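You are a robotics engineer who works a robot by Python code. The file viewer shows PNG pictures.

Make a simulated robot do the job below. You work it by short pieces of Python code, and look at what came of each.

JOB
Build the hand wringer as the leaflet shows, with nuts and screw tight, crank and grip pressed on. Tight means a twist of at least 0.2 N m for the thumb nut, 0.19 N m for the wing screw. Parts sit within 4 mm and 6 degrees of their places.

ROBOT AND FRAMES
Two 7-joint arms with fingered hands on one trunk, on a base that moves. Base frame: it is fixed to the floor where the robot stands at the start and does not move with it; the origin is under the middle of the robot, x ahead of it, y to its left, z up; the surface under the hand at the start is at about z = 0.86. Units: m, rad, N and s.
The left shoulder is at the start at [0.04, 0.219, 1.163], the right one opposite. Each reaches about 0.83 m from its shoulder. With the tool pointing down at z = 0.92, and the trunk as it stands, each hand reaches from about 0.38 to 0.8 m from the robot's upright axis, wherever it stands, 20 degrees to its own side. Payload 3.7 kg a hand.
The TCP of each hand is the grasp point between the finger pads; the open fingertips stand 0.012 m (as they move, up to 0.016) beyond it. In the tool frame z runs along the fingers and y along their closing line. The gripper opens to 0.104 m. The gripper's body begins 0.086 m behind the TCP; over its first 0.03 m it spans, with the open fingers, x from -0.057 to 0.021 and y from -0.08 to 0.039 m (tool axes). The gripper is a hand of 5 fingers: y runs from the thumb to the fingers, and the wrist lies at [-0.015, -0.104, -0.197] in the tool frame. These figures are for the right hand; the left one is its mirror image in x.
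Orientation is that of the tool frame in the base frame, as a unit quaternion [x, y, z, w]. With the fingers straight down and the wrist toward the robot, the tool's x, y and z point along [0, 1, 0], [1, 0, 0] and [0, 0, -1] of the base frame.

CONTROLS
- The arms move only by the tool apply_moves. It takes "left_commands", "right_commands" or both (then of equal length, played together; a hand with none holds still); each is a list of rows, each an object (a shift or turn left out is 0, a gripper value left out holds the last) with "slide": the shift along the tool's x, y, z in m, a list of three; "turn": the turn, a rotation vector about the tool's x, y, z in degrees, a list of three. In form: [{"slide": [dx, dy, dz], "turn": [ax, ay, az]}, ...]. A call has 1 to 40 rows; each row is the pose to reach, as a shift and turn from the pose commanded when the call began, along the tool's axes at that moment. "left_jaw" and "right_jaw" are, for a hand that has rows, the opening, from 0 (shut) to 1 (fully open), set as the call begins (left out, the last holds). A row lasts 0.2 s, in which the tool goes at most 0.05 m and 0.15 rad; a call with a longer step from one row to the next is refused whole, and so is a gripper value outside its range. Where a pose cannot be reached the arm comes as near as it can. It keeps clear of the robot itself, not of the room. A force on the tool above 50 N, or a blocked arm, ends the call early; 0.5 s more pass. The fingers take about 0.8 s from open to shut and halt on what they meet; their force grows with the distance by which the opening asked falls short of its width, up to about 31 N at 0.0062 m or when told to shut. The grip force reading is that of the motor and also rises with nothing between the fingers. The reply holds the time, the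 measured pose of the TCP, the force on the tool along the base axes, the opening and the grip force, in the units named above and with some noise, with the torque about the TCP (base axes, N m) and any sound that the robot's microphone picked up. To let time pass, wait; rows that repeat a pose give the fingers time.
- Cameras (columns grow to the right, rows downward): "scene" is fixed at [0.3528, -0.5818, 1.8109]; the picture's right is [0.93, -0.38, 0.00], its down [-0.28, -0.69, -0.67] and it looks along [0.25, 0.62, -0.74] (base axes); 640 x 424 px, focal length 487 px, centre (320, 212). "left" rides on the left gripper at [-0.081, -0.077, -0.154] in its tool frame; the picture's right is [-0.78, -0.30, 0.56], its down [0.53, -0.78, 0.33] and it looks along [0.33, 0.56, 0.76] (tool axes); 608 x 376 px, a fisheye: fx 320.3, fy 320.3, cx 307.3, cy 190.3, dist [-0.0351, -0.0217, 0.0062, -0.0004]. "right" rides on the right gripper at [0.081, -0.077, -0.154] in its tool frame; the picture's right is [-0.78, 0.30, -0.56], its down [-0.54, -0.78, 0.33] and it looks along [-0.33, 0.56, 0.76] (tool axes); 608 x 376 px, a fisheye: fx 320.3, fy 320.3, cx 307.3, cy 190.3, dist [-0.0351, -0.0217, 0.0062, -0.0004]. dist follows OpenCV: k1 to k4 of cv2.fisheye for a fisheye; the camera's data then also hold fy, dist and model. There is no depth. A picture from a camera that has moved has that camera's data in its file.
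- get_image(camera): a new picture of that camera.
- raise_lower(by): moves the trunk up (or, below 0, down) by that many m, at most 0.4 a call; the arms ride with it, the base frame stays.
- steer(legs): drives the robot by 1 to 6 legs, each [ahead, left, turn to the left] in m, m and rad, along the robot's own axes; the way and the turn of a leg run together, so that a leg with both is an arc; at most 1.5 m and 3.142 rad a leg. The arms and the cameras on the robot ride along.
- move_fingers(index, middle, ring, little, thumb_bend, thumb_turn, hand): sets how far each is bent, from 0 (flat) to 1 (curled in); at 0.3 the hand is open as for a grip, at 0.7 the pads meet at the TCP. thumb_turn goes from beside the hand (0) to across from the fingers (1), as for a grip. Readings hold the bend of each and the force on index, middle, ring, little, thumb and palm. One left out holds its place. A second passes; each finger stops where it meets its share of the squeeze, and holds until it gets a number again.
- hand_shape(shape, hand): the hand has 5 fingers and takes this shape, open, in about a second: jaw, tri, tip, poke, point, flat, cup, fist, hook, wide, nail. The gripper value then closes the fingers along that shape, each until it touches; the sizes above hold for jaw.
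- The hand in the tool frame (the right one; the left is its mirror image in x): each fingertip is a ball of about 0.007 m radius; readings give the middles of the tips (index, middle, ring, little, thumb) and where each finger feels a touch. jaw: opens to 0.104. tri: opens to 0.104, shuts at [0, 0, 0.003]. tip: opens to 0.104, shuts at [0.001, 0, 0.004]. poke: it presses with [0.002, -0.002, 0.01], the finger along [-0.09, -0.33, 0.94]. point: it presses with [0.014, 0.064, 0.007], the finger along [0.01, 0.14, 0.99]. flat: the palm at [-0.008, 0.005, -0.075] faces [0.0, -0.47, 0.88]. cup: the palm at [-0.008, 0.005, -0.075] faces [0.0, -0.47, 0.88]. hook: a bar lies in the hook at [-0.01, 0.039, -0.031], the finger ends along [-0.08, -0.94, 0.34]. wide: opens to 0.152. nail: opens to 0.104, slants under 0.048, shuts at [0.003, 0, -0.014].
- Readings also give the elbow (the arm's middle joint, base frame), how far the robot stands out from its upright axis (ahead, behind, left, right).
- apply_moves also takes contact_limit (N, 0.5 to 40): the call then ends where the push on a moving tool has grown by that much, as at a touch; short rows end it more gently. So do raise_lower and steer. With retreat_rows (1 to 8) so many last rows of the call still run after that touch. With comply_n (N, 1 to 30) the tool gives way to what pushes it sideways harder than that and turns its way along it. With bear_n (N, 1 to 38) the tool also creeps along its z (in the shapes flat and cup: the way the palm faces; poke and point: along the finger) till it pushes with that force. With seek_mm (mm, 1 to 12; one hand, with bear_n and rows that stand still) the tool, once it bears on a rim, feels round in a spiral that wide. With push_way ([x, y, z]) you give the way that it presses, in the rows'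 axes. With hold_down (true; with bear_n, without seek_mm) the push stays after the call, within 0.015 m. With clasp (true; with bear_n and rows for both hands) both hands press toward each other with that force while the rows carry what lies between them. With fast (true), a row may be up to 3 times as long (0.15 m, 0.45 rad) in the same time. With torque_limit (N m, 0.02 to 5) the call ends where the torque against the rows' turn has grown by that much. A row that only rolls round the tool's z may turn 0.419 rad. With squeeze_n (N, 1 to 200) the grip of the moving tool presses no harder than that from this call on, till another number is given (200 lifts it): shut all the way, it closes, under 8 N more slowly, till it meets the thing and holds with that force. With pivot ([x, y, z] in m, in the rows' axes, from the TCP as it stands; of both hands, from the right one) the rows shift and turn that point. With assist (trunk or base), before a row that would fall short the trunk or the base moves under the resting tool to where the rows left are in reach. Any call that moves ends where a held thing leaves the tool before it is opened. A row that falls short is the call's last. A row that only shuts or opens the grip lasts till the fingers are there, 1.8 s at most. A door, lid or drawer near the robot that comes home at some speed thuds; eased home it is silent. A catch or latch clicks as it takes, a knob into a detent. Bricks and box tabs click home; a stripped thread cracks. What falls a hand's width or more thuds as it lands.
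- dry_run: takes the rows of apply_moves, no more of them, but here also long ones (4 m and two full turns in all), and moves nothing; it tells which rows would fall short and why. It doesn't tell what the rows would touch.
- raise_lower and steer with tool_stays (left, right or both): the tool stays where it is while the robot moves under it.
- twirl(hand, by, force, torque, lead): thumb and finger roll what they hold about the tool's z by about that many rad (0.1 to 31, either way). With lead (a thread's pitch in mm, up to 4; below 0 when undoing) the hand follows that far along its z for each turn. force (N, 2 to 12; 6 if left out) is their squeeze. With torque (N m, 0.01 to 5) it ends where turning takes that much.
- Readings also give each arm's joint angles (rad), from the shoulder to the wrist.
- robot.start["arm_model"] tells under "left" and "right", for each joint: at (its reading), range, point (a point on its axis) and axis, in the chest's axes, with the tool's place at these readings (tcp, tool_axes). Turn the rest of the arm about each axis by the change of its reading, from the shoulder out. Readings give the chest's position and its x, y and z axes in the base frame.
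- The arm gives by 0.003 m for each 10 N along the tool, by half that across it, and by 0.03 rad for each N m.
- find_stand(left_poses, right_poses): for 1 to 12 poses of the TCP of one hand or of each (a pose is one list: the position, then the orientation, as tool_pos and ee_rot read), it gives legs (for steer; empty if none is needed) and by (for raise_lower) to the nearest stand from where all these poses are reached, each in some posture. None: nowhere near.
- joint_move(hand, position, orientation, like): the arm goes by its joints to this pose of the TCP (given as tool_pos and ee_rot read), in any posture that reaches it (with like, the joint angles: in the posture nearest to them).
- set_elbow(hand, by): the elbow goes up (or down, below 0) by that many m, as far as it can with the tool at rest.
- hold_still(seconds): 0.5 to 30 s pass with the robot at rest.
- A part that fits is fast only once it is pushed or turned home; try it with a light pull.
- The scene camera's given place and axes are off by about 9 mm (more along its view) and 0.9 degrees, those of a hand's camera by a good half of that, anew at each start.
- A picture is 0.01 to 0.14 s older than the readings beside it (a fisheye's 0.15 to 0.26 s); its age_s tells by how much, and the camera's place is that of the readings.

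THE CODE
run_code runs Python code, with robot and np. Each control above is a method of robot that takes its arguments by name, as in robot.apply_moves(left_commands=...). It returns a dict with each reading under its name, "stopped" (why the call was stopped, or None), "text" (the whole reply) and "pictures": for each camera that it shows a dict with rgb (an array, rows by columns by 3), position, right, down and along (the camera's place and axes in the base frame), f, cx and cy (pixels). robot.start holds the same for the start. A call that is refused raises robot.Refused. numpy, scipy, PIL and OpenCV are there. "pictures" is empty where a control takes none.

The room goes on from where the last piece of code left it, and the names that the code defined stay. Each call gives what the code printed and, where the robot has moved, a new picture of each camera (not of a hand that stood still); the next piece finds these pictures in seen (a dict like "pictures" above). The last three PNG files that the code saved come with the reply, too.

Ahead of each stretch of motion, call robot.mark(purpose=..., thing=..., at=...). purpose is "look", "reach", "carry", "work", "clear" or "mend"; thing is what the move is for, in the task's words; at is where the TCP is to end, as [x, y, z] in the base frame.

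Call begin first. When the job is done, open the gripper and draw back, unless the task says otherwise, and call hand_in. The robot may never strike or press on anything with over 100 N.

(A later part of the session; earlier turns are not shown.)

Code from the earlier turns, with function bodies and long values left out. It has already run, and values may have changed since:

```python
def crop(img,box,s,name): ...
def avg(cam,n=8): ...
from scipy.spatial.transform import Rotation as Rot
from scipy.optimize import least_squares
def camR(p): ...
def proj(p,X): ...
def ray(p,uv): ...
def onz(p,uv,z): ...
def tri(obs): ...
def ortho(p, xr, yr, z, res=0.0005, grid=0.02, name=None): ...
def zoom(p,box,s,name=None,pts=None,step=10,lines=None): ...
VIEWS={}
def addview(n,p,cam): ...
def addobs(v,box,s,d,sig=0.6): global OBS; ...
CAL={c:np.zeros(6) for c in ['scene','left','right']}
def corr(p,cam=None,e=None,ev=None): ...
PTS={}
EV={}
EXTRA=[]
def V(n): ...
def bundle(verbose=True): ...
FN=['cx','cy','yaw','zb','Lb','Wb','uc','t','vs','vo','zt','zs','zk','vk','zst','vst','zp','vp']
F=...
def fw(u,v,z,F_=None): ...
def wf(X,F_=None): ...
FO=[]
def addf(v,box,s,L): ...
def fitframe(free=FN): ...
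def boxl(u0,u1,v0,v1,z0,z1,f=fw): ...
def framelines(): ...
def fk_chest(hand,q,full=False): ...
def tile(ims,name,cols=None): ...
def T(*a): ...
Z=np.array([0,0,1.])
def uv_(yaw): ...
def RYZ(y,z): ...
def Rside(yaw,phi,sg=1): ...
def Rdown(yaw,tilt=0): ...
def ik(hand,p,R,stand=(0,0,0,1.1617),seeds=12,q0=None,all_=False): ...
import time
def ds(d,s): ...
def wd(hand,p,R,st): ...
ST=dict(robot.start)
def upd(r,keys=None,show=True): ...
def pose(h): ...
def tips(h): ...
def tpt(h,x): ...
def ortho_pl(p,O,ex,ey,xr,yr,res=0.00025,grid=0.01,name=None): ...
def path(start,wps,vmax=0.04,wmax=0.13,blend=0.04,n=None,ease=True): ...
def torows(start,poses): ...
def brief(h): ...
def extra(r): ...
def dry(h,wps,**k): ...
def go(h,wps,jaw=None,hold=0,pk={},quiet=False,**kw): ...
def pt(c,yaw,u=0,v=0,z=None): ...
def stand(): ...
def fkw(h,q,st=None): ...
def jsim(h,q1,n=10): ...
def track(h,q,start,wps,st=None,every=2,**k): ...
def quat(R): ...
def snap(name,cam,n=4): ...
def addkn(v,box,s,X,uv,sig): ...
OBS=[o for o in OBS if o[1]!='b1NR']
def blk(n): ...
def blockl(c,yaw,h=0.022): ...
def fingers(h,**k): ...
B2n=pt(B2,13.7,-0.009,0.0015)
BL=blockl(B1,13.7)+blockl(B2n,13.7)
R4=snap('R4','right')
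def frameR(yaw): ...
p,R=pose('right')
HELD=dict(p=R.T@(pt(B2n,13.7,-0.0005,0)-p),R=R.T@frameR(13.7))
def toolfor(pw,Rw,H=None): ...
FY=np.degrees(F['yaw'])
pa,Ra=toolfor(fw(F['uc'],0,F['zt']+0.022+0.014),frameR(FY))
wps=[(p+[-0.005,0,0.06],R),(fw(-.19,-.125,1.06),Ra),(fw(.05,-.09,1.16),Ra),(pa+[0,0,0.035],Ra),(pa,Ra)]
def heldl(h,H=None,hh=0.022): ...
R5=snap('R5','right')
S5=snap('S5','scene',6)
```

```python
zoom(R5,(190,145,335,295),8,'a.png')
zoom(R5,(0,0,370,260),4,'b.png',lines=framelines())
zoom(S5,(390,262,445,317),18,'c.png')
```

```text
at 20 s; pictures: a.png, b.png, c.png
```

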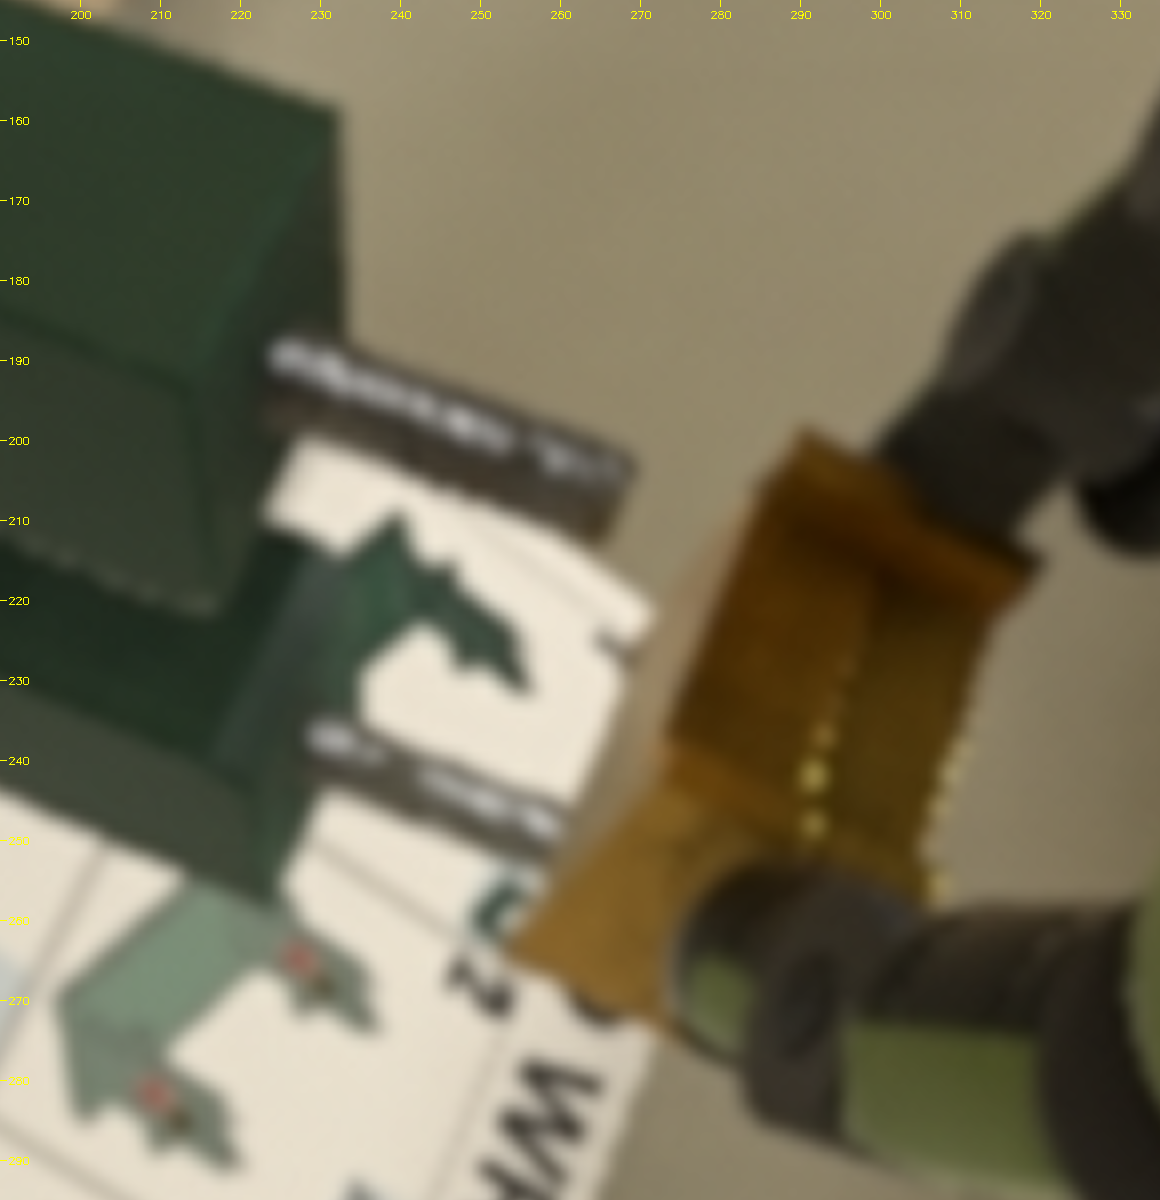

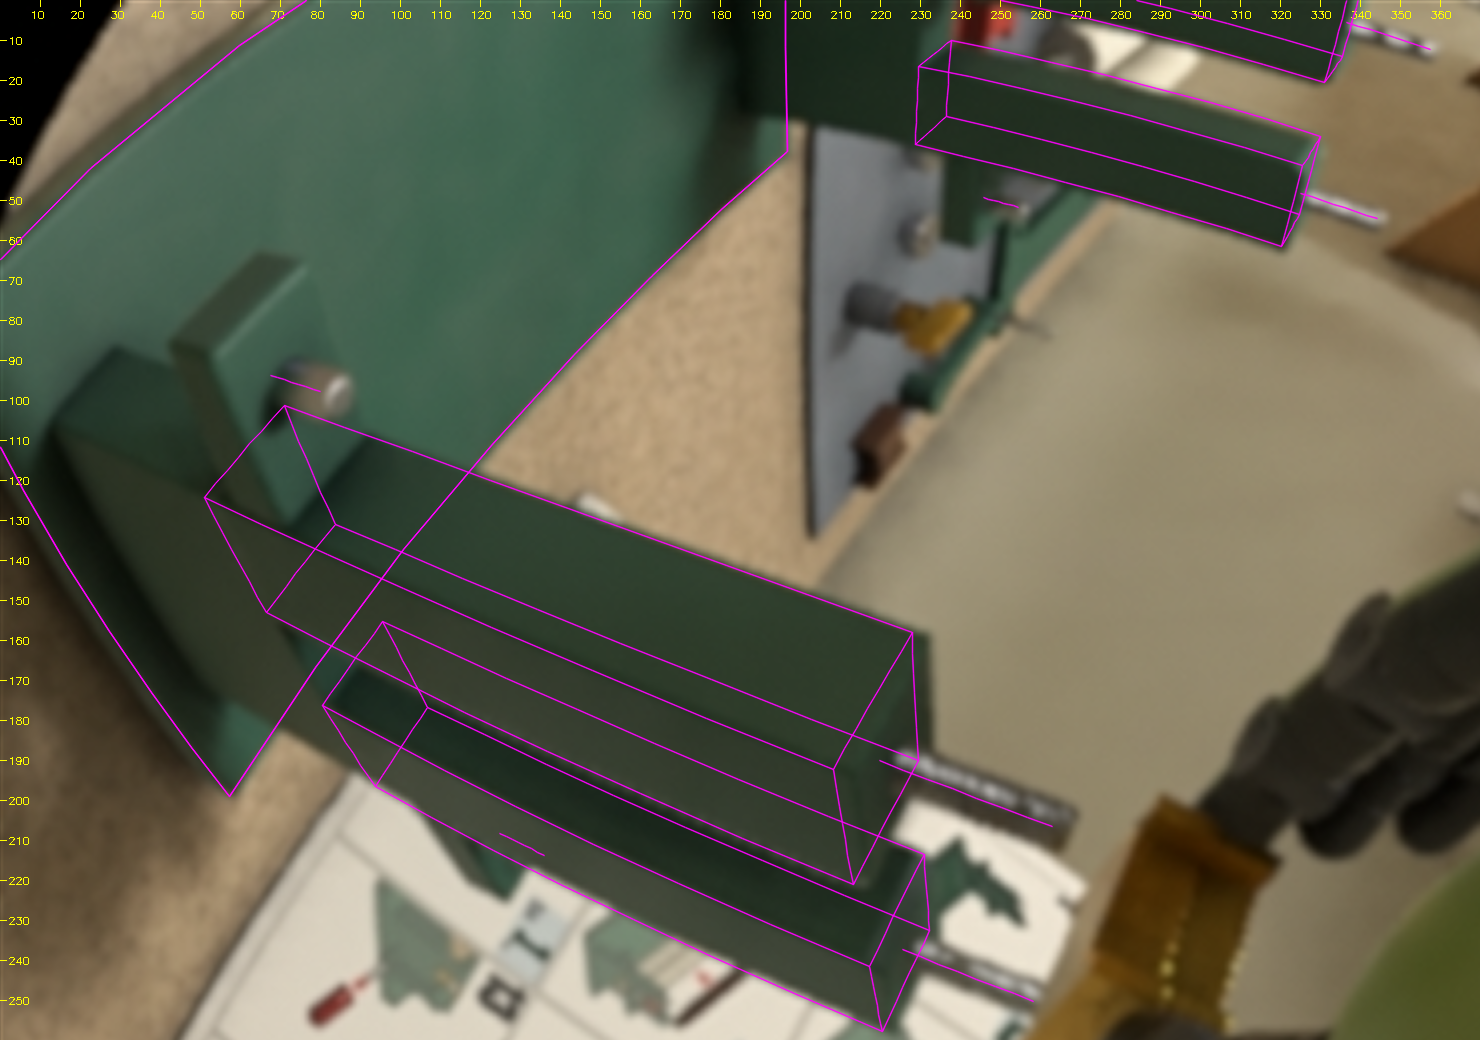

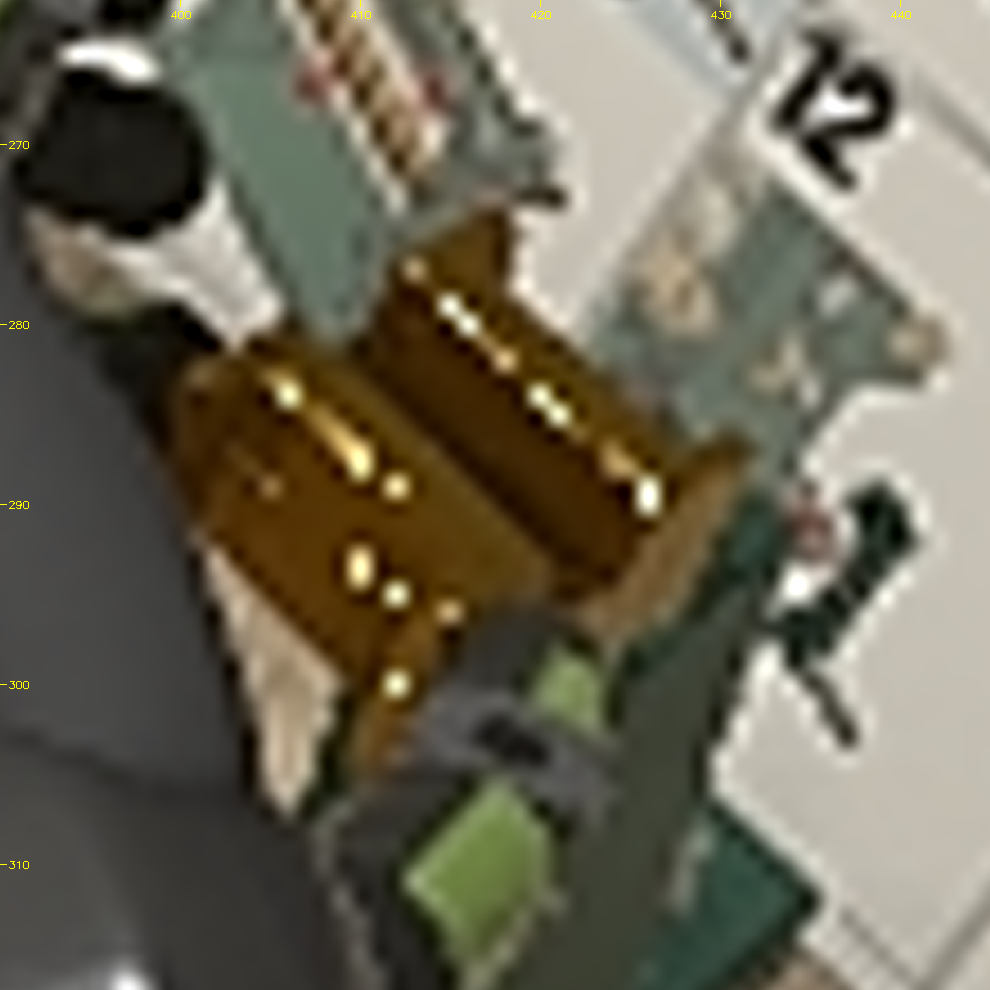

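```python
addf('R5',(190,145),8,[('uc-t,-vo,zt',(342,103)),('uc+t,-vo,zt',(192,385)),('uc+t,-vs,zt',(215,618)),('uc+t,vs,zt',(250,790)),('uc+t,vo,zt',(272,910)),('uc,-vst,zst',(620,500)),('uc,-vst,zt',(285,385))])
addf('R5',(0,0),4,[('uc,-vp,zp',(340,393)),('uc+t,-vk,zk',(213,357)),('uc-t,-vk,zk',(305,265)),('uc+t,-vo,zb',(50,425)),('Lb,Wb,zb',(228,797)),('-Lb,Wb,zb',(787,152)),('-uc,vst,zst',(1387,220)),('-uc,-vst,zst',(1437,52)),('-uc+t,vo,zt',(1285,250)),('uc+t,vs,zs',(320,705))])
addobs('R5',(0,0),4,dict(matFR=(815,538),cpin=(1052,336)),sig=0.8)
FO=[o for o in FO if not(o[0]=='R0' and o[3] in('-uc-t,-vo,zb','-uc-t,vs,zt'))]
OBS=[o for o in OBS if o[1] not in('sLN','sLF','pLN','pLF','bLN','bLF')]
EXTRA[0]=lambda P,C:np.array([P['matNR'][2]-P['matFR'][2],P['tNR'][2]-P['tFR'][2],P['nA'][2]-P['nB'][2],P['nA'][2]-P['nC'][2],P['nA'][2]-P['nD'][2],P['b1hR'][2]-P['b2hR'][2]])/0.0005
def bundle(verbose=True,showpts=False):
    cnt={}
    for v,k,uv,s in OBS: cnt.setdefault(k,[]).append((v,uv))
    names=[k for k in cnt if len(cnt[k])>=2]
    used=set(o[0] for o in OBS)|set(o[0] for o in FO)
    vs=[v for v in VIEWS if VIEWS[v]['cam']!='scene' and v in used]
    X0=[PTS[k] if k in PTS else tri([(V(v),uv) for v,uv in cnt[k]])[0] for k in names]
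    cams=['scene','left','right']; nf=len(FN)
    x0=np.concatenate([np.concatenate([CAL[c] for c in cams]),[F[k] for k in FN],np.concatenate([EV.get(v,np.zeros(6)) for v in vs]),np.ravel(X0)])
    ix={k:i for i,k in enumerate(names)}
    byv={v:([o for o in OBS if o[0]==v and o[1] in ix],[o for o in FO if o[0]==v]) for v in used}
    def unpack(x):
        C={c:x[6*i:6*i+6] for i,c in enumerate(cams)}; G=dict(zip(FN,x[18:18+nf])); o=18+nf
        E={v:x[o+6*i:o+6+6*i] for i,v in enumerate(vs)}
        return C,G,E,x[o+6*len(vs):].reshape(-1,3)
    def res(x,detail=False):
        C,G,E,X=unpack(x); r=[]; det=[]
        for v,(os,fs) in byv.items():
            if not os and not fs: continue
            q=corr(VIEWS[v],e=C[VIEWS[v]['cam']],ev=E.get(v))
            XX=[X[ix[o[1]]] for o in os]+[fw(*eval(o[1],{},G),G) for o in fs]
            d=proj(q,np.array(XX))-np.array([o[2] for o in os]+[o[2] for o in fs])
            sg=np.array([o[3] for o in os]+[0.5 if VIEWS[v]['cam']=='scene' else 0.9]*len(fs))
            r.append((d/sg[:,None]).ravel())
            if detail: det+=[(v,n,np.round(dd,1)) for n,dd in zip([o[1] for o in os]+[o[3] for o in fs],d)]
        if detail: return det
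        r.append(C['scene']/np.array([.007,.007,.02,.011,.011,.011]))
        for c in ['left','right']: r.append(C[c]/np.array([.0035,.0035,.006,.006,.006,.006]))
        for v in vs: r.append(E[v]/np.array([.0006]*3+[.002]*3))
        Pn={k:X[i] for k,i in ix.items()}
        for f in EXTRA: r.append(np.atleast_1d(f(Pn,C)))
        return np.concatenate(r)
    s=least_squares(res,x0,loss='soft_l1',f_scale=2.0,x_scale=0.003,max_nfev=12)
    C,G,E,X=unpack(s.x); CAL.update({c:C[c].copy() for c in C}); EV.update(E); F.update(G)
    for k,i in ix.items(): PTS[k]=X[i].copy()
    if verbose:
        for c in cams: print(c,CAL[c][:3]*1000,np.degrees(CAL[c][3:]))
        det=res(s.x,True); print('rms',np.sqrt(np.mean([d[2]**2 for d in det])),[d for d in det if np.abs(d[2]).max()>1.5])
        print({k:round(float(F[k]*(1000 if k!='yaw' else 180/np.pi)),1) for k in FN})
        print('EV',{v:(np.round(E[v][:3]*1000,1).tolist(),np.round(np.degrees(E[v][3:]),2).tolist()) for v in vs[-4:]})
    if showpts:
        for k in names: print(k,np.round(PTS[k]*1000,1),end='; ')
t=time.time(); bundle(); print(time.time()-t)
def fitpose(obs,p0,R0,prior=(0.01,0.5),extra_=None):
    # obs: (view, box, s, local point, uv)
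    vv={o[0]:V(o[0]) for o in obs}
    def res(x):
        R=Rot.from_rotvec(x[3:]).as_matrix()@R0
        r=[(proj(vv[v],p0+x[:3]+R@np.array(l))-(np.array(b)+np.array(uv)/s))/(0.5 if VIEWS[v]['cam']=='scene' else 0.8) for v,b,s,l,uv in obs]
        r+=[x[:3]/prior[0],x[3:]/prior[1]]
        if extra_: r.append(np.atleast_1d(extra_(p0+x[:3],R)))
        return np.concatenate(r)
    s=least_squares(res,np.zeros(6),loss='soft_l1',f_scale=2,x_scale=[.001]*3+[.02]*3)
    print('res',np.round(s.fun[:2*len(obs)],1))
    return p0+s.x[:3],Rot.from_rotvec(s.x[3:]).as_matrix()@R0
def inframe(pw,Rw):
    Fr=frameR(np.degrees(F['yaw'])); print('  in frame mm',np.round(wf(pw)*1000,1),'rot u,v,z deg',np.round(np.degrees(Rot.from_matrix(Fr.T@Rw).as_rotvec()),1))
a,b,h=.0167,.0215,.022
r5,s5=('R5',(190,145),8),('S5',(390,262),18)
p,R=pose('right')
pb,Rb=fitpose([(*r5,(-a,-b,-h),(803,425)),(*r5,(-a,-b,0),(1048,562)),(*r5,(a,-b,-h),(660,785)),(*r5,(a,b,-h),(508,957)),(*s5,(-a,b,0),(492,200)),(*s5,(a,b,0),(752,450)),(*s5,(a,-b,-h),(368,780)),(*s5,(-a,-b,0),(170,395))],p+R@HELD['p'],R@HELD['R'])
inframe(pb,Rb)
print('contacts in block',(tpt('right',[[0.0061,0.0202,0.0054],[0.0056,-0.014,0.0045]])-pb)@Rb)
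```

```text
scene [-6.5931 -2.9245 26.1282] [-0.4769  1.4702 -0.0697]
left [-1.1494  0.0869 -5.3976] [ 0.0424 -0.052  -0.0166]
right [-0.9487  4.1153 -1.6072] [-0.154   0.1754  0.1871]
rms 0.4904960955533555 [('R5', 'uc+t,-vk,zk', array([-1.7,  0.2])), ('R5', 'uc-t,-vk,zk', array([ 0.7, -2. ])), ('R5', 'Lb,Wb,zb', array([1.8, 0.1])), ('R5', 'uc+t,vs,zs', array([2.3, 0.8])), ('R0', '-uc,-vst,zst', array([-0.5, -2. ])), ('R0', '-Lb,-Wb,zb', array([ 1.6, -0.8]))]
{'cx': 624.3, 'cy': -105.5, 'yaw': 18.9, 'zb': 882.9, 'Lb': 163.5, 'Wb': 88.3, 'uc': 139.8, 't': 11.7, 'vs': 15.8, 'vo': 48.2, 'zt': 1094.9, 'zs': 960.3, 'zk': 984.4, 'vk': 87.0, 'zst': 1120.8, 'vst': 32.5, 'zp': 998.6, 'vp': 71.9}
EV {'L0': ([-0.2, -0.1, 0.1], [-0.02, -0.0, -0.0]), 'R2': ([-0.0, 0.1, 0.0], [0.03, 0.04, -0.01]), 'R3': ([0.1, -0.0, 0.1], [0.01, -0.02, -0.0]), 'R5': ([-0.1, -0.1, -0.6], [-0.03, 0.07, 0.05])}
4.035948276519775
res [ 0.4 -1.4  1.6 -2.6 -0.6  0.4 -0.8  0.4  0.  -0.1  2.  -0.5  1.1  2.8  0.8 -1.3]
  in frame mm [ 139.3    3.5 1146.4] rot u,v,z deg [-12.8  -0.   -3.2]
contacts in block [[-0.0182 -0.0141 -0.0069]
 [ 0.016  -0.0131 -0.006 ]]
at 20 s; pictures: none, as the robot has not moved
```

```python
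FY=np.degrees(F['yaw']); Fr=frameR(FY)
p,R=pose('right')
Rb2=Rot.from_euler('z',1.0,degrees=True).as_matrix()@Rb
HELD=dict(p=R.T@(pb-p),R=R.T@Rb2)
Rw=Fr@Rot.from_euler('x',-2,degrees=True).as_matrix()
pa,Ra=toolfor(fw(F['uc'],0,F['zt']+0.005)+Rw@[0,0,0.022],Rw)
go('right',[(pa+[0,0,0.012],Ra),(pa,Ra)],pk=dict(vmax=0.008,wmax=0.06))
R6=snap('R6','right'); S6=snap('S6','scene',6)
zoom(R6,(220,145,365,295),8,'a.png',lines=framelines()+heldl('right'))
tile([zoom(S6,(385,272,440,327),14),zoom(S6,(385,272,440,327),14,lines=framelines()+heldl('right'))],'b.png')
zoom(R6,(220,145,365,295),8,'c.png')
```

```text
>> right_touch: [[0.0057, 0.0199, 0.0063], -, -, -, [0.0059, -0.0142, 0.0049]] | right joints allow a turn about the tool's z of: [2.618, -3.142]
right t 22.1 p [0.6557, -0.2442, 1.1241] F [-0.1, 0.0, -1.1] M [-0.01, 0.04, -0.03] w 0.0276 ff [10.3, 0.0, 0.1, 0.0, 10.2, 0.1] q [1.878, 0.965, -1.986, 1.288, 0.031, 0.747, 0.211]
  err mm [0.9 0.7 1.3] deg [0.01 0.05 0.2 ]
at 22 s; pictures: scene, right, a.png, b.png, c.png
```

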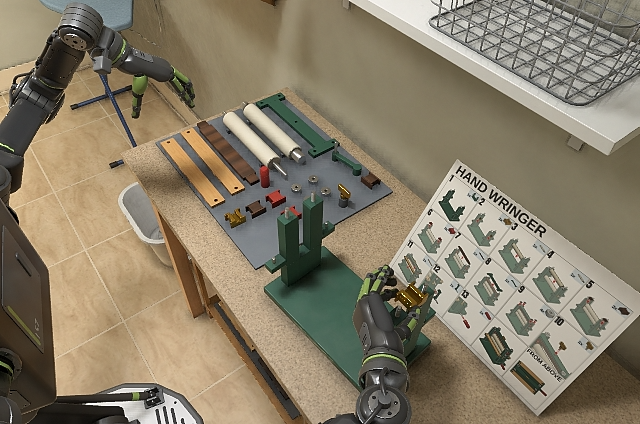

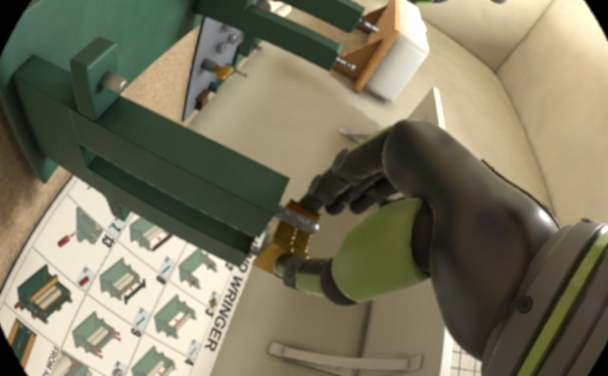

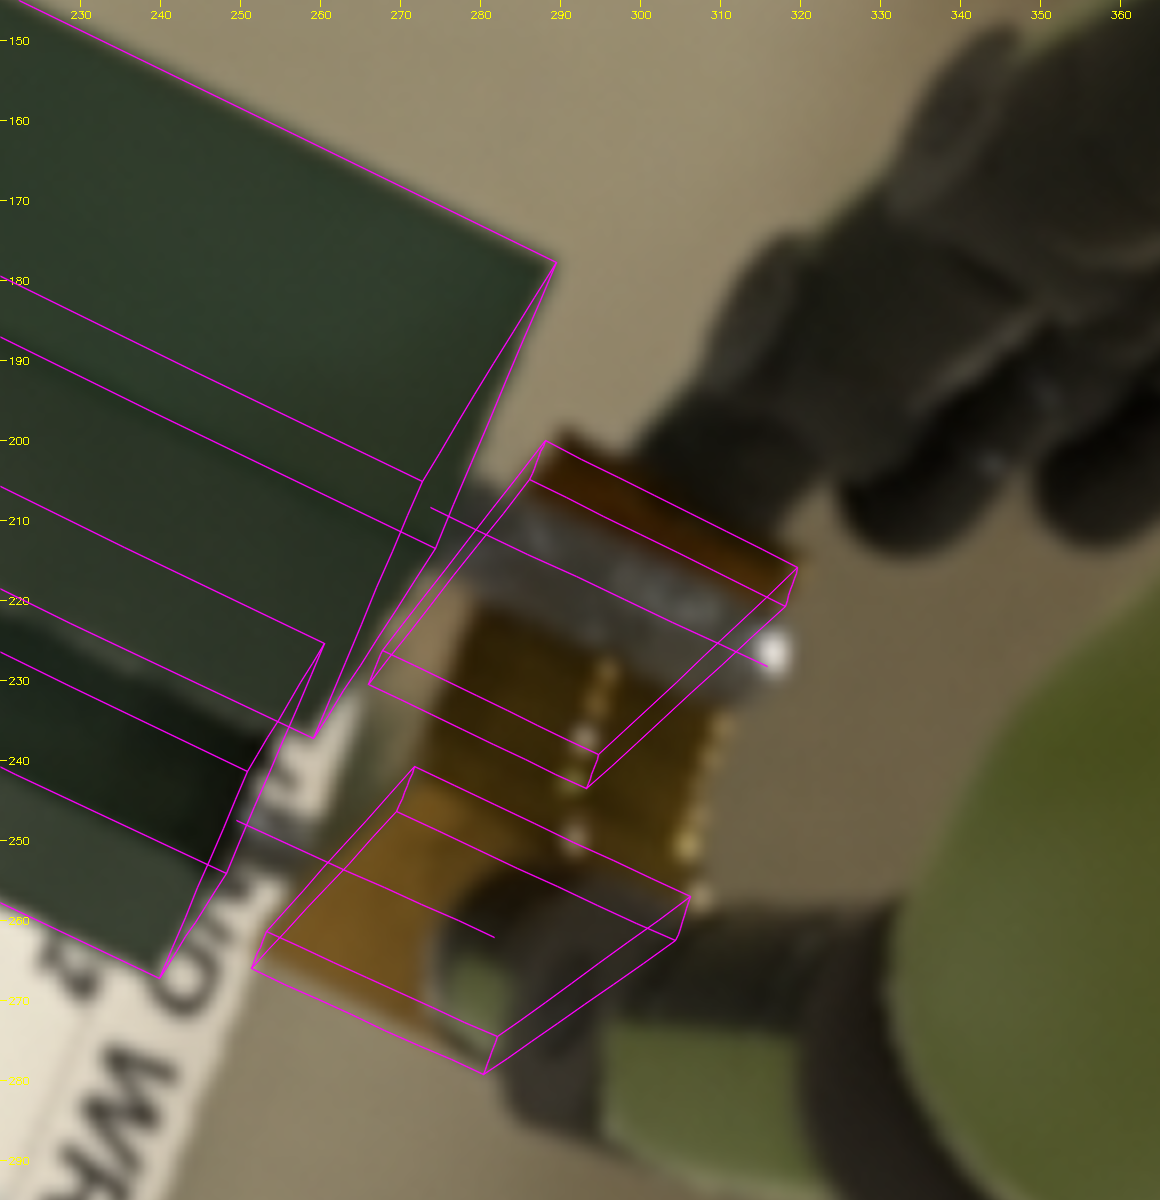

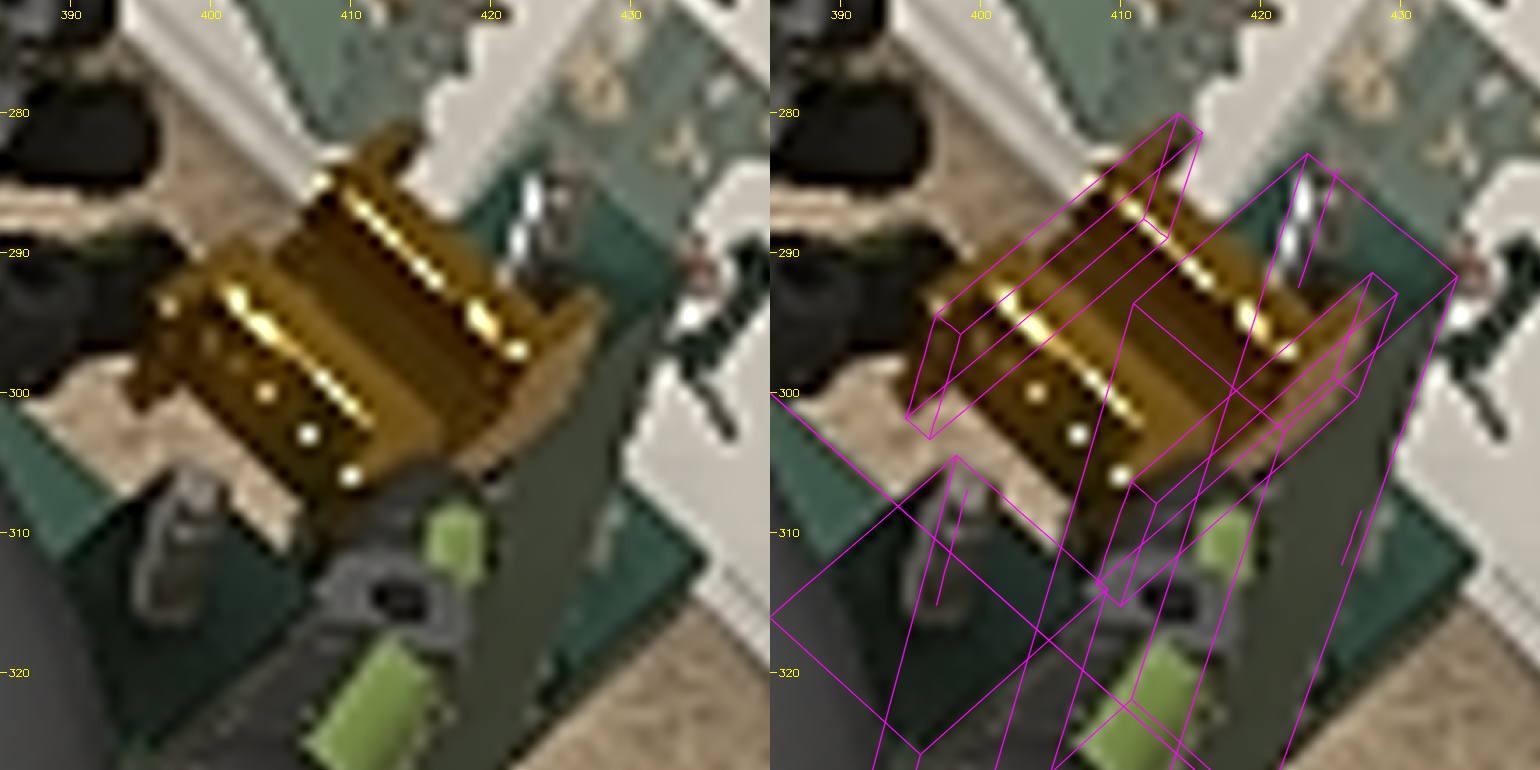

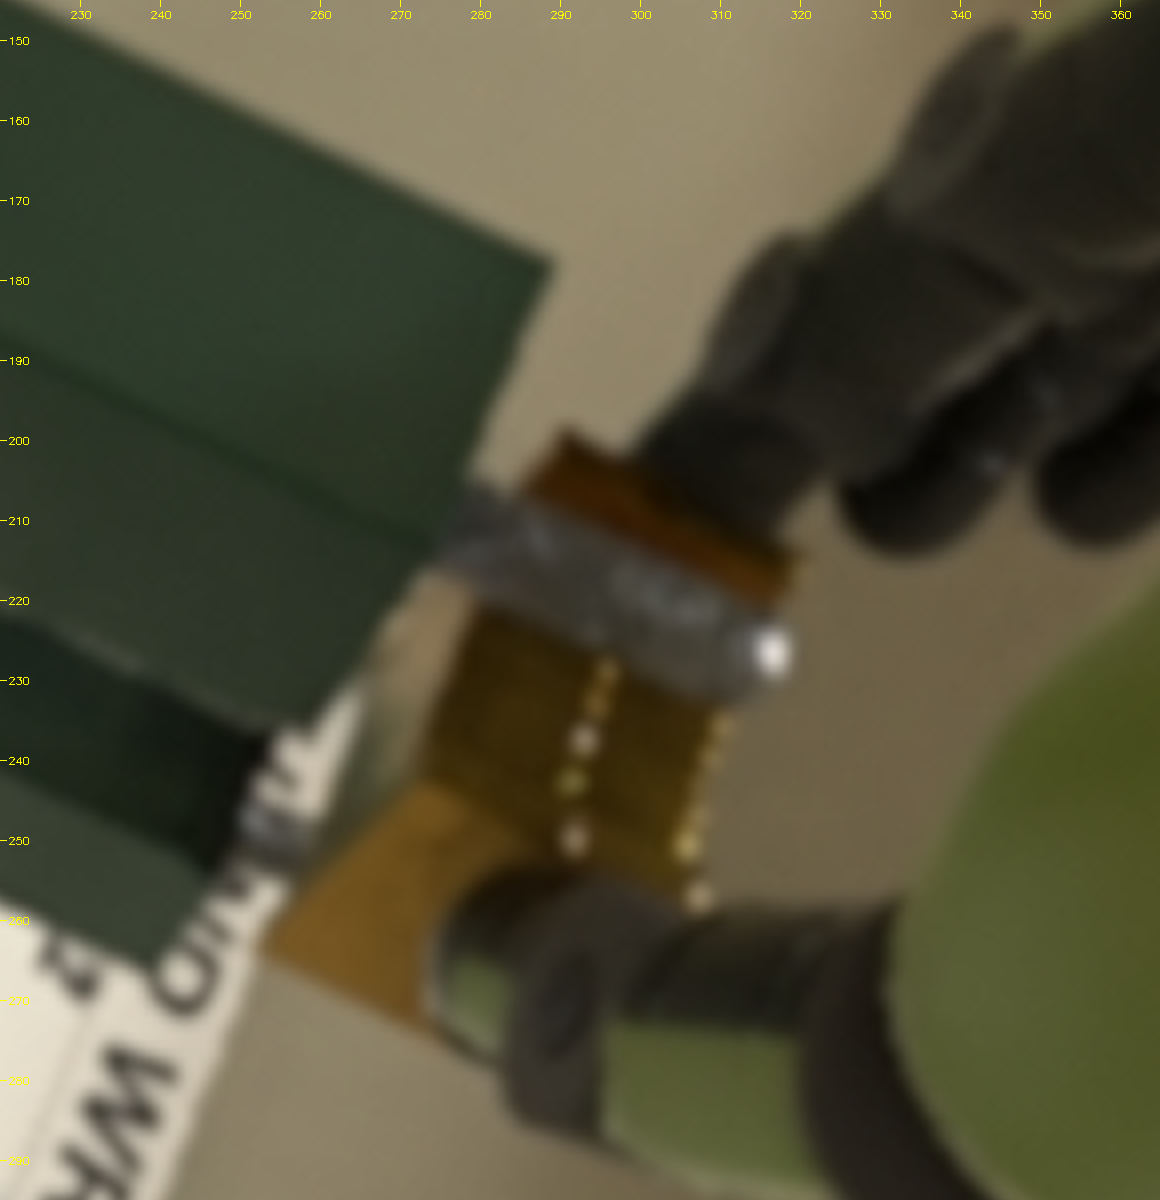

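```python
addf('R6',(220,145),8,[('uc-t,-vo,zt',(556,260)),('uc+t,vo,zt',(160,975)),('uc,-vst,zst',(772,665))])
r6,s6=('R6',(220,145),8),('S6',(385,272),14)
p,R=pose('right')
pb,Rb=fitpose([(*r6,(-a,-b,-h),(563,425)),(*r6,(-a,-b,0),(810,555)),(*r6,(a,-b,-h),(420,785)),(*r6,(a,b,-h),(260,955)),(*s6,(-a,b,0),(398,113)),(*s6,(a,b,0),(607,300)),(*s6,(-a,-b,-h),(120,387)),(*s6,(-a,-b,0),(150,292))],p+R@HELD['p'],R@HELD['R'])
inframe(pb,Rb); print('bottom',wf(pb-Rb[:,2]*h)*1000,F['uc'],F['zt'])
print('contacts in block',(tpt('right',[[0.0057,0.0199,0.0063],[0.0059,-0.0142,0.0049]])-pb)@Rb)
print(proj(V('R6'),[fw(F['uc']-F['t'],-F['vo'],F['zt']),fw(F['uc']+F['t'],F['vo'],F['zt']),fw(F['uc'],-F['vst'],F['zst'])])*8-np.array([220,145])*8)
```

```text
res [ 0.5 -0.9  0.6 -0.8  0.  -0.2 -0.7  0.3  0.8 -1.   1.6 -0.8  0.   2.   0.5  0.4]
  in frame mm [ 138.1    1.6 1123.6] rot u,v,z deg [-3.1  0.4 -1.7]
bottom [ 137.8684    0.3931 1101.5992] 0.13984130908910813 1.0949353240716857
contacts in block [[-0.0163 -0.0129 -0.0074]
 [ 0.0178 -0.012  -0.0069]]
[[555.7167 261.5537]
 [159.1086 977.6016]
 [766.9141 665.8801]]
at 22 s; pictures: none, as the robot has not moved
```

```python
HELD=dict(p=R.T@(pb-p),R=R.T@Rb)
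Rw=Fr@Rot.from_euler('xz',[-3,-0.7],degrees=True).as_matrix()
pa,Ra=toolfor(fw(F['uc']-0.0003,0,F['zt']+0.003)+Rw@[0,0,0.022],Rw)
go('right',[(pa,Ra),(pa-[0,0,0.024],Ra)],pk=dict(vmax=0.004,blend=0),contact_limit=4)
R7=snap('R7','right',2)
zoom(R7,(220,145,365,295),6,'a.png',lines=framelines()+heldl('right'))
```

```text
>> right_touch: [[0.0058, 0.0196, 0.0059], -, -, -, [0.0054, -0.0139, 0.0036]] | right joints allow a turn about the tool's z of: [2.793, -3.142]
right t 24.1 p [0.6562, -0.2466, 1.0965] F [0.5, 0.3, -0.8] M [0.02, 0.0, 0.0] w 0.0276 ff [10.2, 0.0, 0.1, 0.0, 10.2, 0.0] q [1.803, 0.967, -1.957, 1.271, 0.047, 0.764, 0.143]
  err mm [ 0.3 -0.6  0.1] deg [ 0.14  0.09 -0.17]
at 24 s; pictures: scene, right, a.png
```

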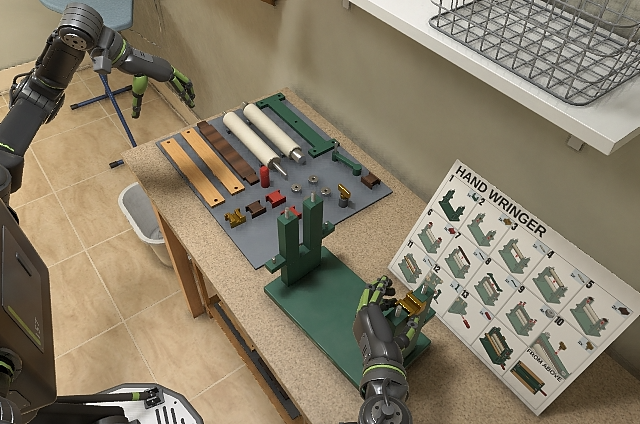

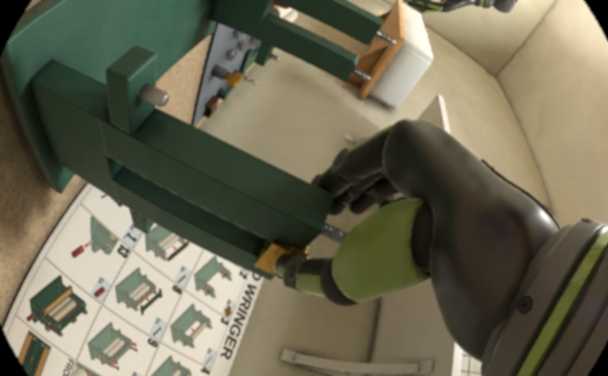

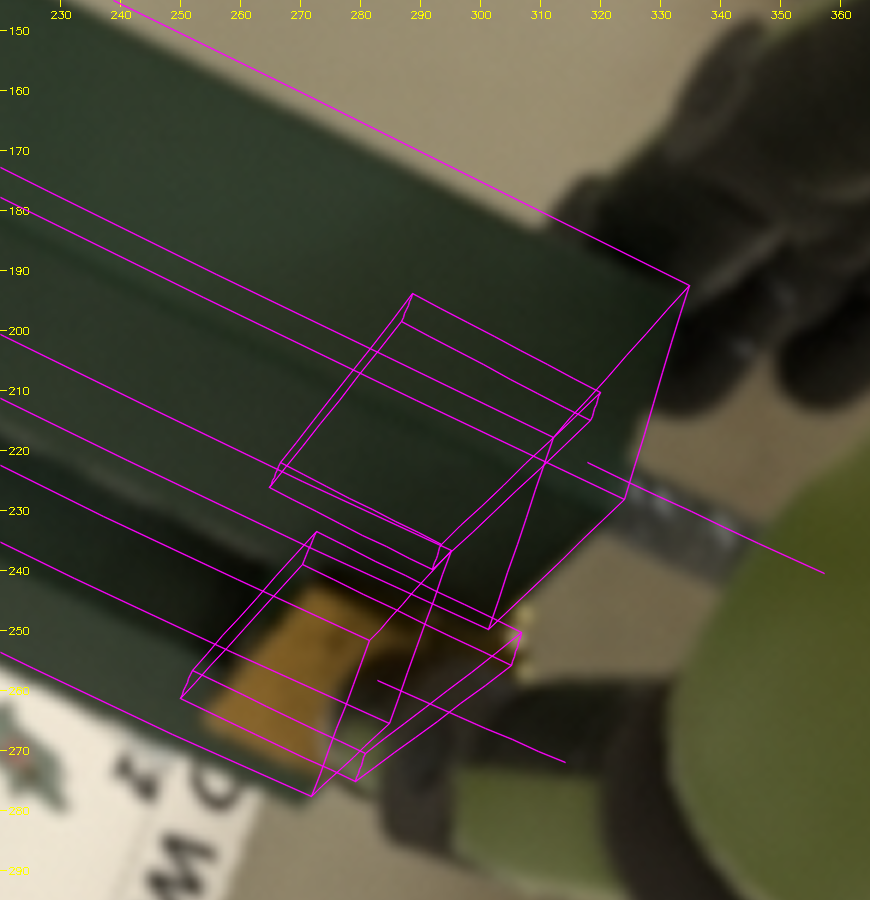

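```python
ps=[robot.get_image(camera='right')['pictures']['right'] for _ in range(6)]
for q in ps: print(q['position'],q['along'],q['right'],q['age_s'],q['rgb'][100:104,100,1])
for n in ['R2','R3','R4','R5','R6','R7']:
    p,R=VIEWS[n]['tool']['right']; print(n,R.T@(VIEWS[n]['position']-p)*1000,(R.T@camR(VIEWS[n]))[:,2],(R.T@camR(VIEWS[n]))[:,0])
print(seen['right']['position'],seen['right']['along'])
```

```text
[ 0.5275 -0.3815  1.0565] [0.5552 0.8207 0.1351] [-0.436   0.1487  0.8876] 0.169 [49 48 50 49]
[ 0.5275 -0.3815  1.0565] [0.5552 0.8207 0.1351] [-0.436   0.1487  0.8876] 0.169 [48 46 45 46]
[ 0.5275 -0.3815  1.0565] [0.5552 0.8207 0.1351] [-0.436   0.1487  0.8876] 0.169 [42 43 42 42]
[ 0.5275 -0.3815  1.0565] [0.5552 0.8207 0.1351] [-0.436   0.1487  0.8876] 0.169 [50 51 49 50]
[ 0.5275 -0.3815  1.0565] [0.5552 0.8207 0.1351] [-0.436   0.1487  0.8876] 0.169 [43 42 42 42]
[ 0.5275 -0.3815  1.0565] [0.5552 0.8207 0.1351] [-0.436   0.1487  0.8876] 0.169 [42 43 42 42]
R2 [  81.6692  -77.6679 -153.6301] [-0.3333  0.5571  0.7606] [-0.7753  0.2971 -0.5574]
R3 [  81.2221  -77.6347 -154.8928] [-0.3347  0.5554  0.7613] [-0.7754  0.2968 -0.5574]
R4 [  81.2812  -78.1855 -154.8296] [-0.3337  0.5542  0.7626] [-0.778   0.2949 -0.5548]
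R5 [  82.1038  -77.5654 -153.2383] [-0.3338  0.5565  0.7609] [-0.7759  0.2962 -0.557 ]
R6 [  83.2812  -76.3592 -155.5303] [-0.3353  0.5549  0.7614] [-0.7763  0.2952 -0.557 ]
R7 [  81.184   -76.8992 -154.4583] [-0.3374  0.5535  0.7615] [-0.7757  0.2948 -0.558 ]
[ 0.5275 -0.3815  1.0565] [0.5552 0.8207 0.1351]
at 24 s; pictures: none, as the robot has not moved
```

```python
CMD={}
def cpose(h): return CMD.get(h) or pose(h)
def blendpose(a,b,al):
    return a[0]+al*(b[0]-a[0]),Rot.from_rotvec(al*Rot.from_matrix(b[1]@a[1].T).as_rotvec()).as_matrix()@a[1]
def go(h,wps,jaw=None,hold=0,pk={},quiet=False,al=0.3,**kw):
    st=cpose(h); ps=path(st,wps,**pk); ps+=[ps[-1]]*hold
    if jaw is not None: kw[h+'_jaw']=float(jaw)
    while ps:
        cur,ps=ps[:40],ps[40:]
        r=upd(robot.apply_moves(**{h+'_commands':torows(st,cur)},**kw)); st=cur[-1]
        extra(r)
        if r['stopped']: break
    m=pose(h)
    loose=r['stopped'] or any(k in kw for k in['bear_n','comply_n','seek_mm']) or np.linalg.norm(m[0]-st[0])>0.004
    CMD[h]=m if loose else blendpose(st,m,al)
    if not quiet:
        brief(h); print('  err mm',np.round((m[0]-st[0])*1000,1),'deg',np.round(np.degrees(Rot.from_matrix(m[1]@st[1].T).as_rotvec()),2))
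    return r
CMD['right']=(pa-[0,0,0.024],Ra)
p,R=cpose('right'); CC=np.array([0.0056,0.003,0.005]); c0=p+R@CC
Rn=Rot.from_rotvec(-Fr[:,0]*np.radians(8)).as_matrix()@R
print('pitch',np.degrees(np.arcsin(-R[2,2])),np.degrees(np.arcsin(-Rn[2,2])))
drop=(F['zt']-0.021)-F['zs']; print(drop)
go('right',[(c0-[0,0,0.05]-Rn@CC,Rn),(c0-[0,0,drop+0.004]-Rn@CC,Rn)],pk=dict(vmax=0.005,blend=0),contact_limit=4.5)
R8=snap('R8','right',3)
zoom(R8,(200,100,400,340),5,'a.png',lines=framelines())
```

```text
pitch 14.269169713533953 22.25718078298091
0.11360019594197979
  >> right_touch: [[0.0061, 0.0187, 0.0056], -, -, -, [0.0051, -0.0143, 0.0042]] | right joints allow a turn about the tool's z of: [2.967, -2.967]
right t 29.4 p [0.6548, -0.2454, 0.9801] F [1.5, -1.3, 1.2] M [0.03, -0.02, -0.01] w 0.0276 ff [9.5, 0.1, 0.0, 0.0, 11.4, 0.0] q [1.6, 0.895, -1.969, 1.168, 0.077, 0.778, 0.054]
  err mm [-2.1  0.3  0.9] deg [ 0.15 -0.46 -0.34]
at 29 s; pictures: scene, right, a.png
```

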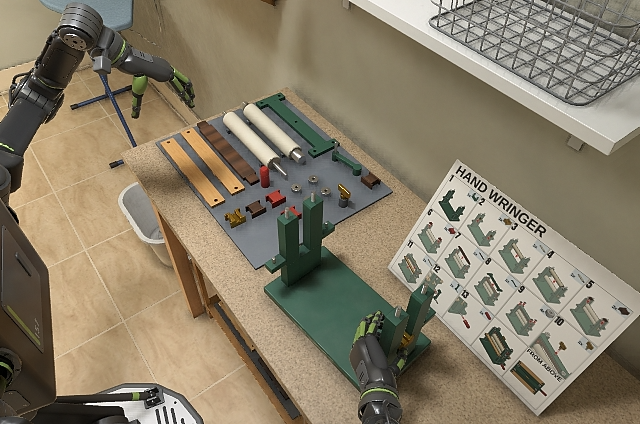

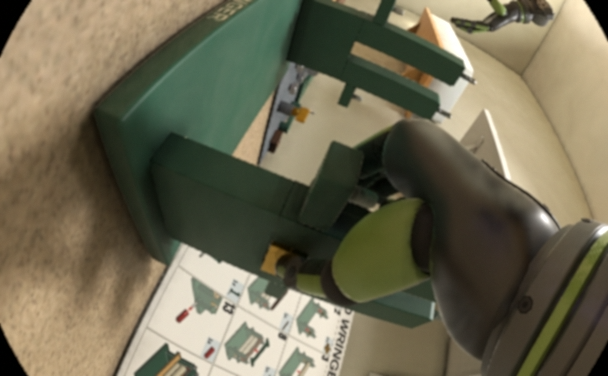

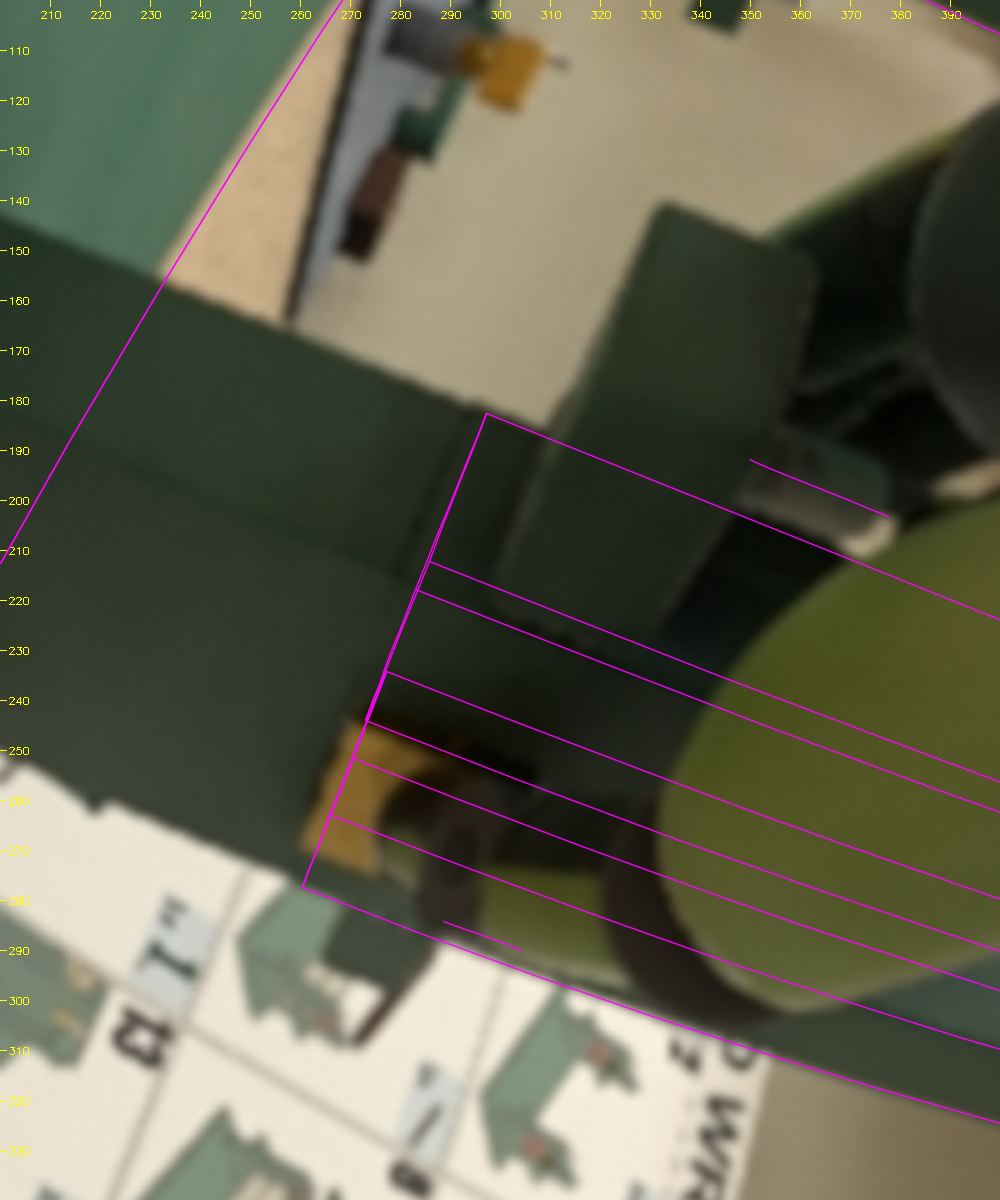

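```python
p,R=cpose('right')
park=fw(0.21,-0.19,1.09)
robot.mark(purpose='clear',thing='brass bearing',at=[float(x) for x in park])
fingers('right',index=0.48,thumb_bend=0.49,middle=0.42,thumb_turn=0.97)
go('right',[(p-0.045*R[:,2]+[0,0,0.012],R),(fw(0.145,-0.12,1.05),R),(park,R)],pk=dict(vmax=0.025))
print(ST['stands out'])
R9=snap('R9','right',3); S9=snap('S9','scene',6)
zoom(R9,(0,0,400,376),3,'a.png',lines=framelines())
zoom(S9,(360,290,440,380),10,'b.png')
tile([ortho(V(v),(-0.1,0.5),(-0.35,0.35),0.28,res=0.0014,grid=0.05) for v in['S9','L0','R0']],'c.png')
```

```text
>> left_mean force: [-0.19, -0.02, 0.05] | right_mean force: [0.15, -0.34, 0.33]
tips [[0.0063, 0.0361, 0.004], [-0.0112, 0.0427, 0.0034], [-0.0263, 0.0437, 0.0], [-0.0417, 0.046, -0.0135], [0.0052, -0.0358, 0.0024]] bend [0.48, 0.42, 0.42, 0.42, 0.49, 0.97] w 0.0568 ff [0.1, 0.0, 0.0, 0.0, 0.0, 0.1] F [0.7, -0.2, -0.5]
  >> right joints allow a turn about the tool's z of: [2.443, -3.142]
right t 33.4 p [0.5086, -0.3671, 1.0907] F [0.1, 0.0, 0.3] M [-0.03, 0.0, 0.0] w 0.0569 ff [0.0, 0.0, 0.0, 0.0, 0.0, 0.0] q [2.073, 1.463, -2.079, 1.559, -0.304, 1.009, 0.424]
  err mm [-3.8 -1.4  0.7] deg [ 0.04 -0.34 -0.15]
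[0.538, 0.344, 0.594, 0.593]
at 33 s; pictures: scene, right, a.png, b.png, c.png
```

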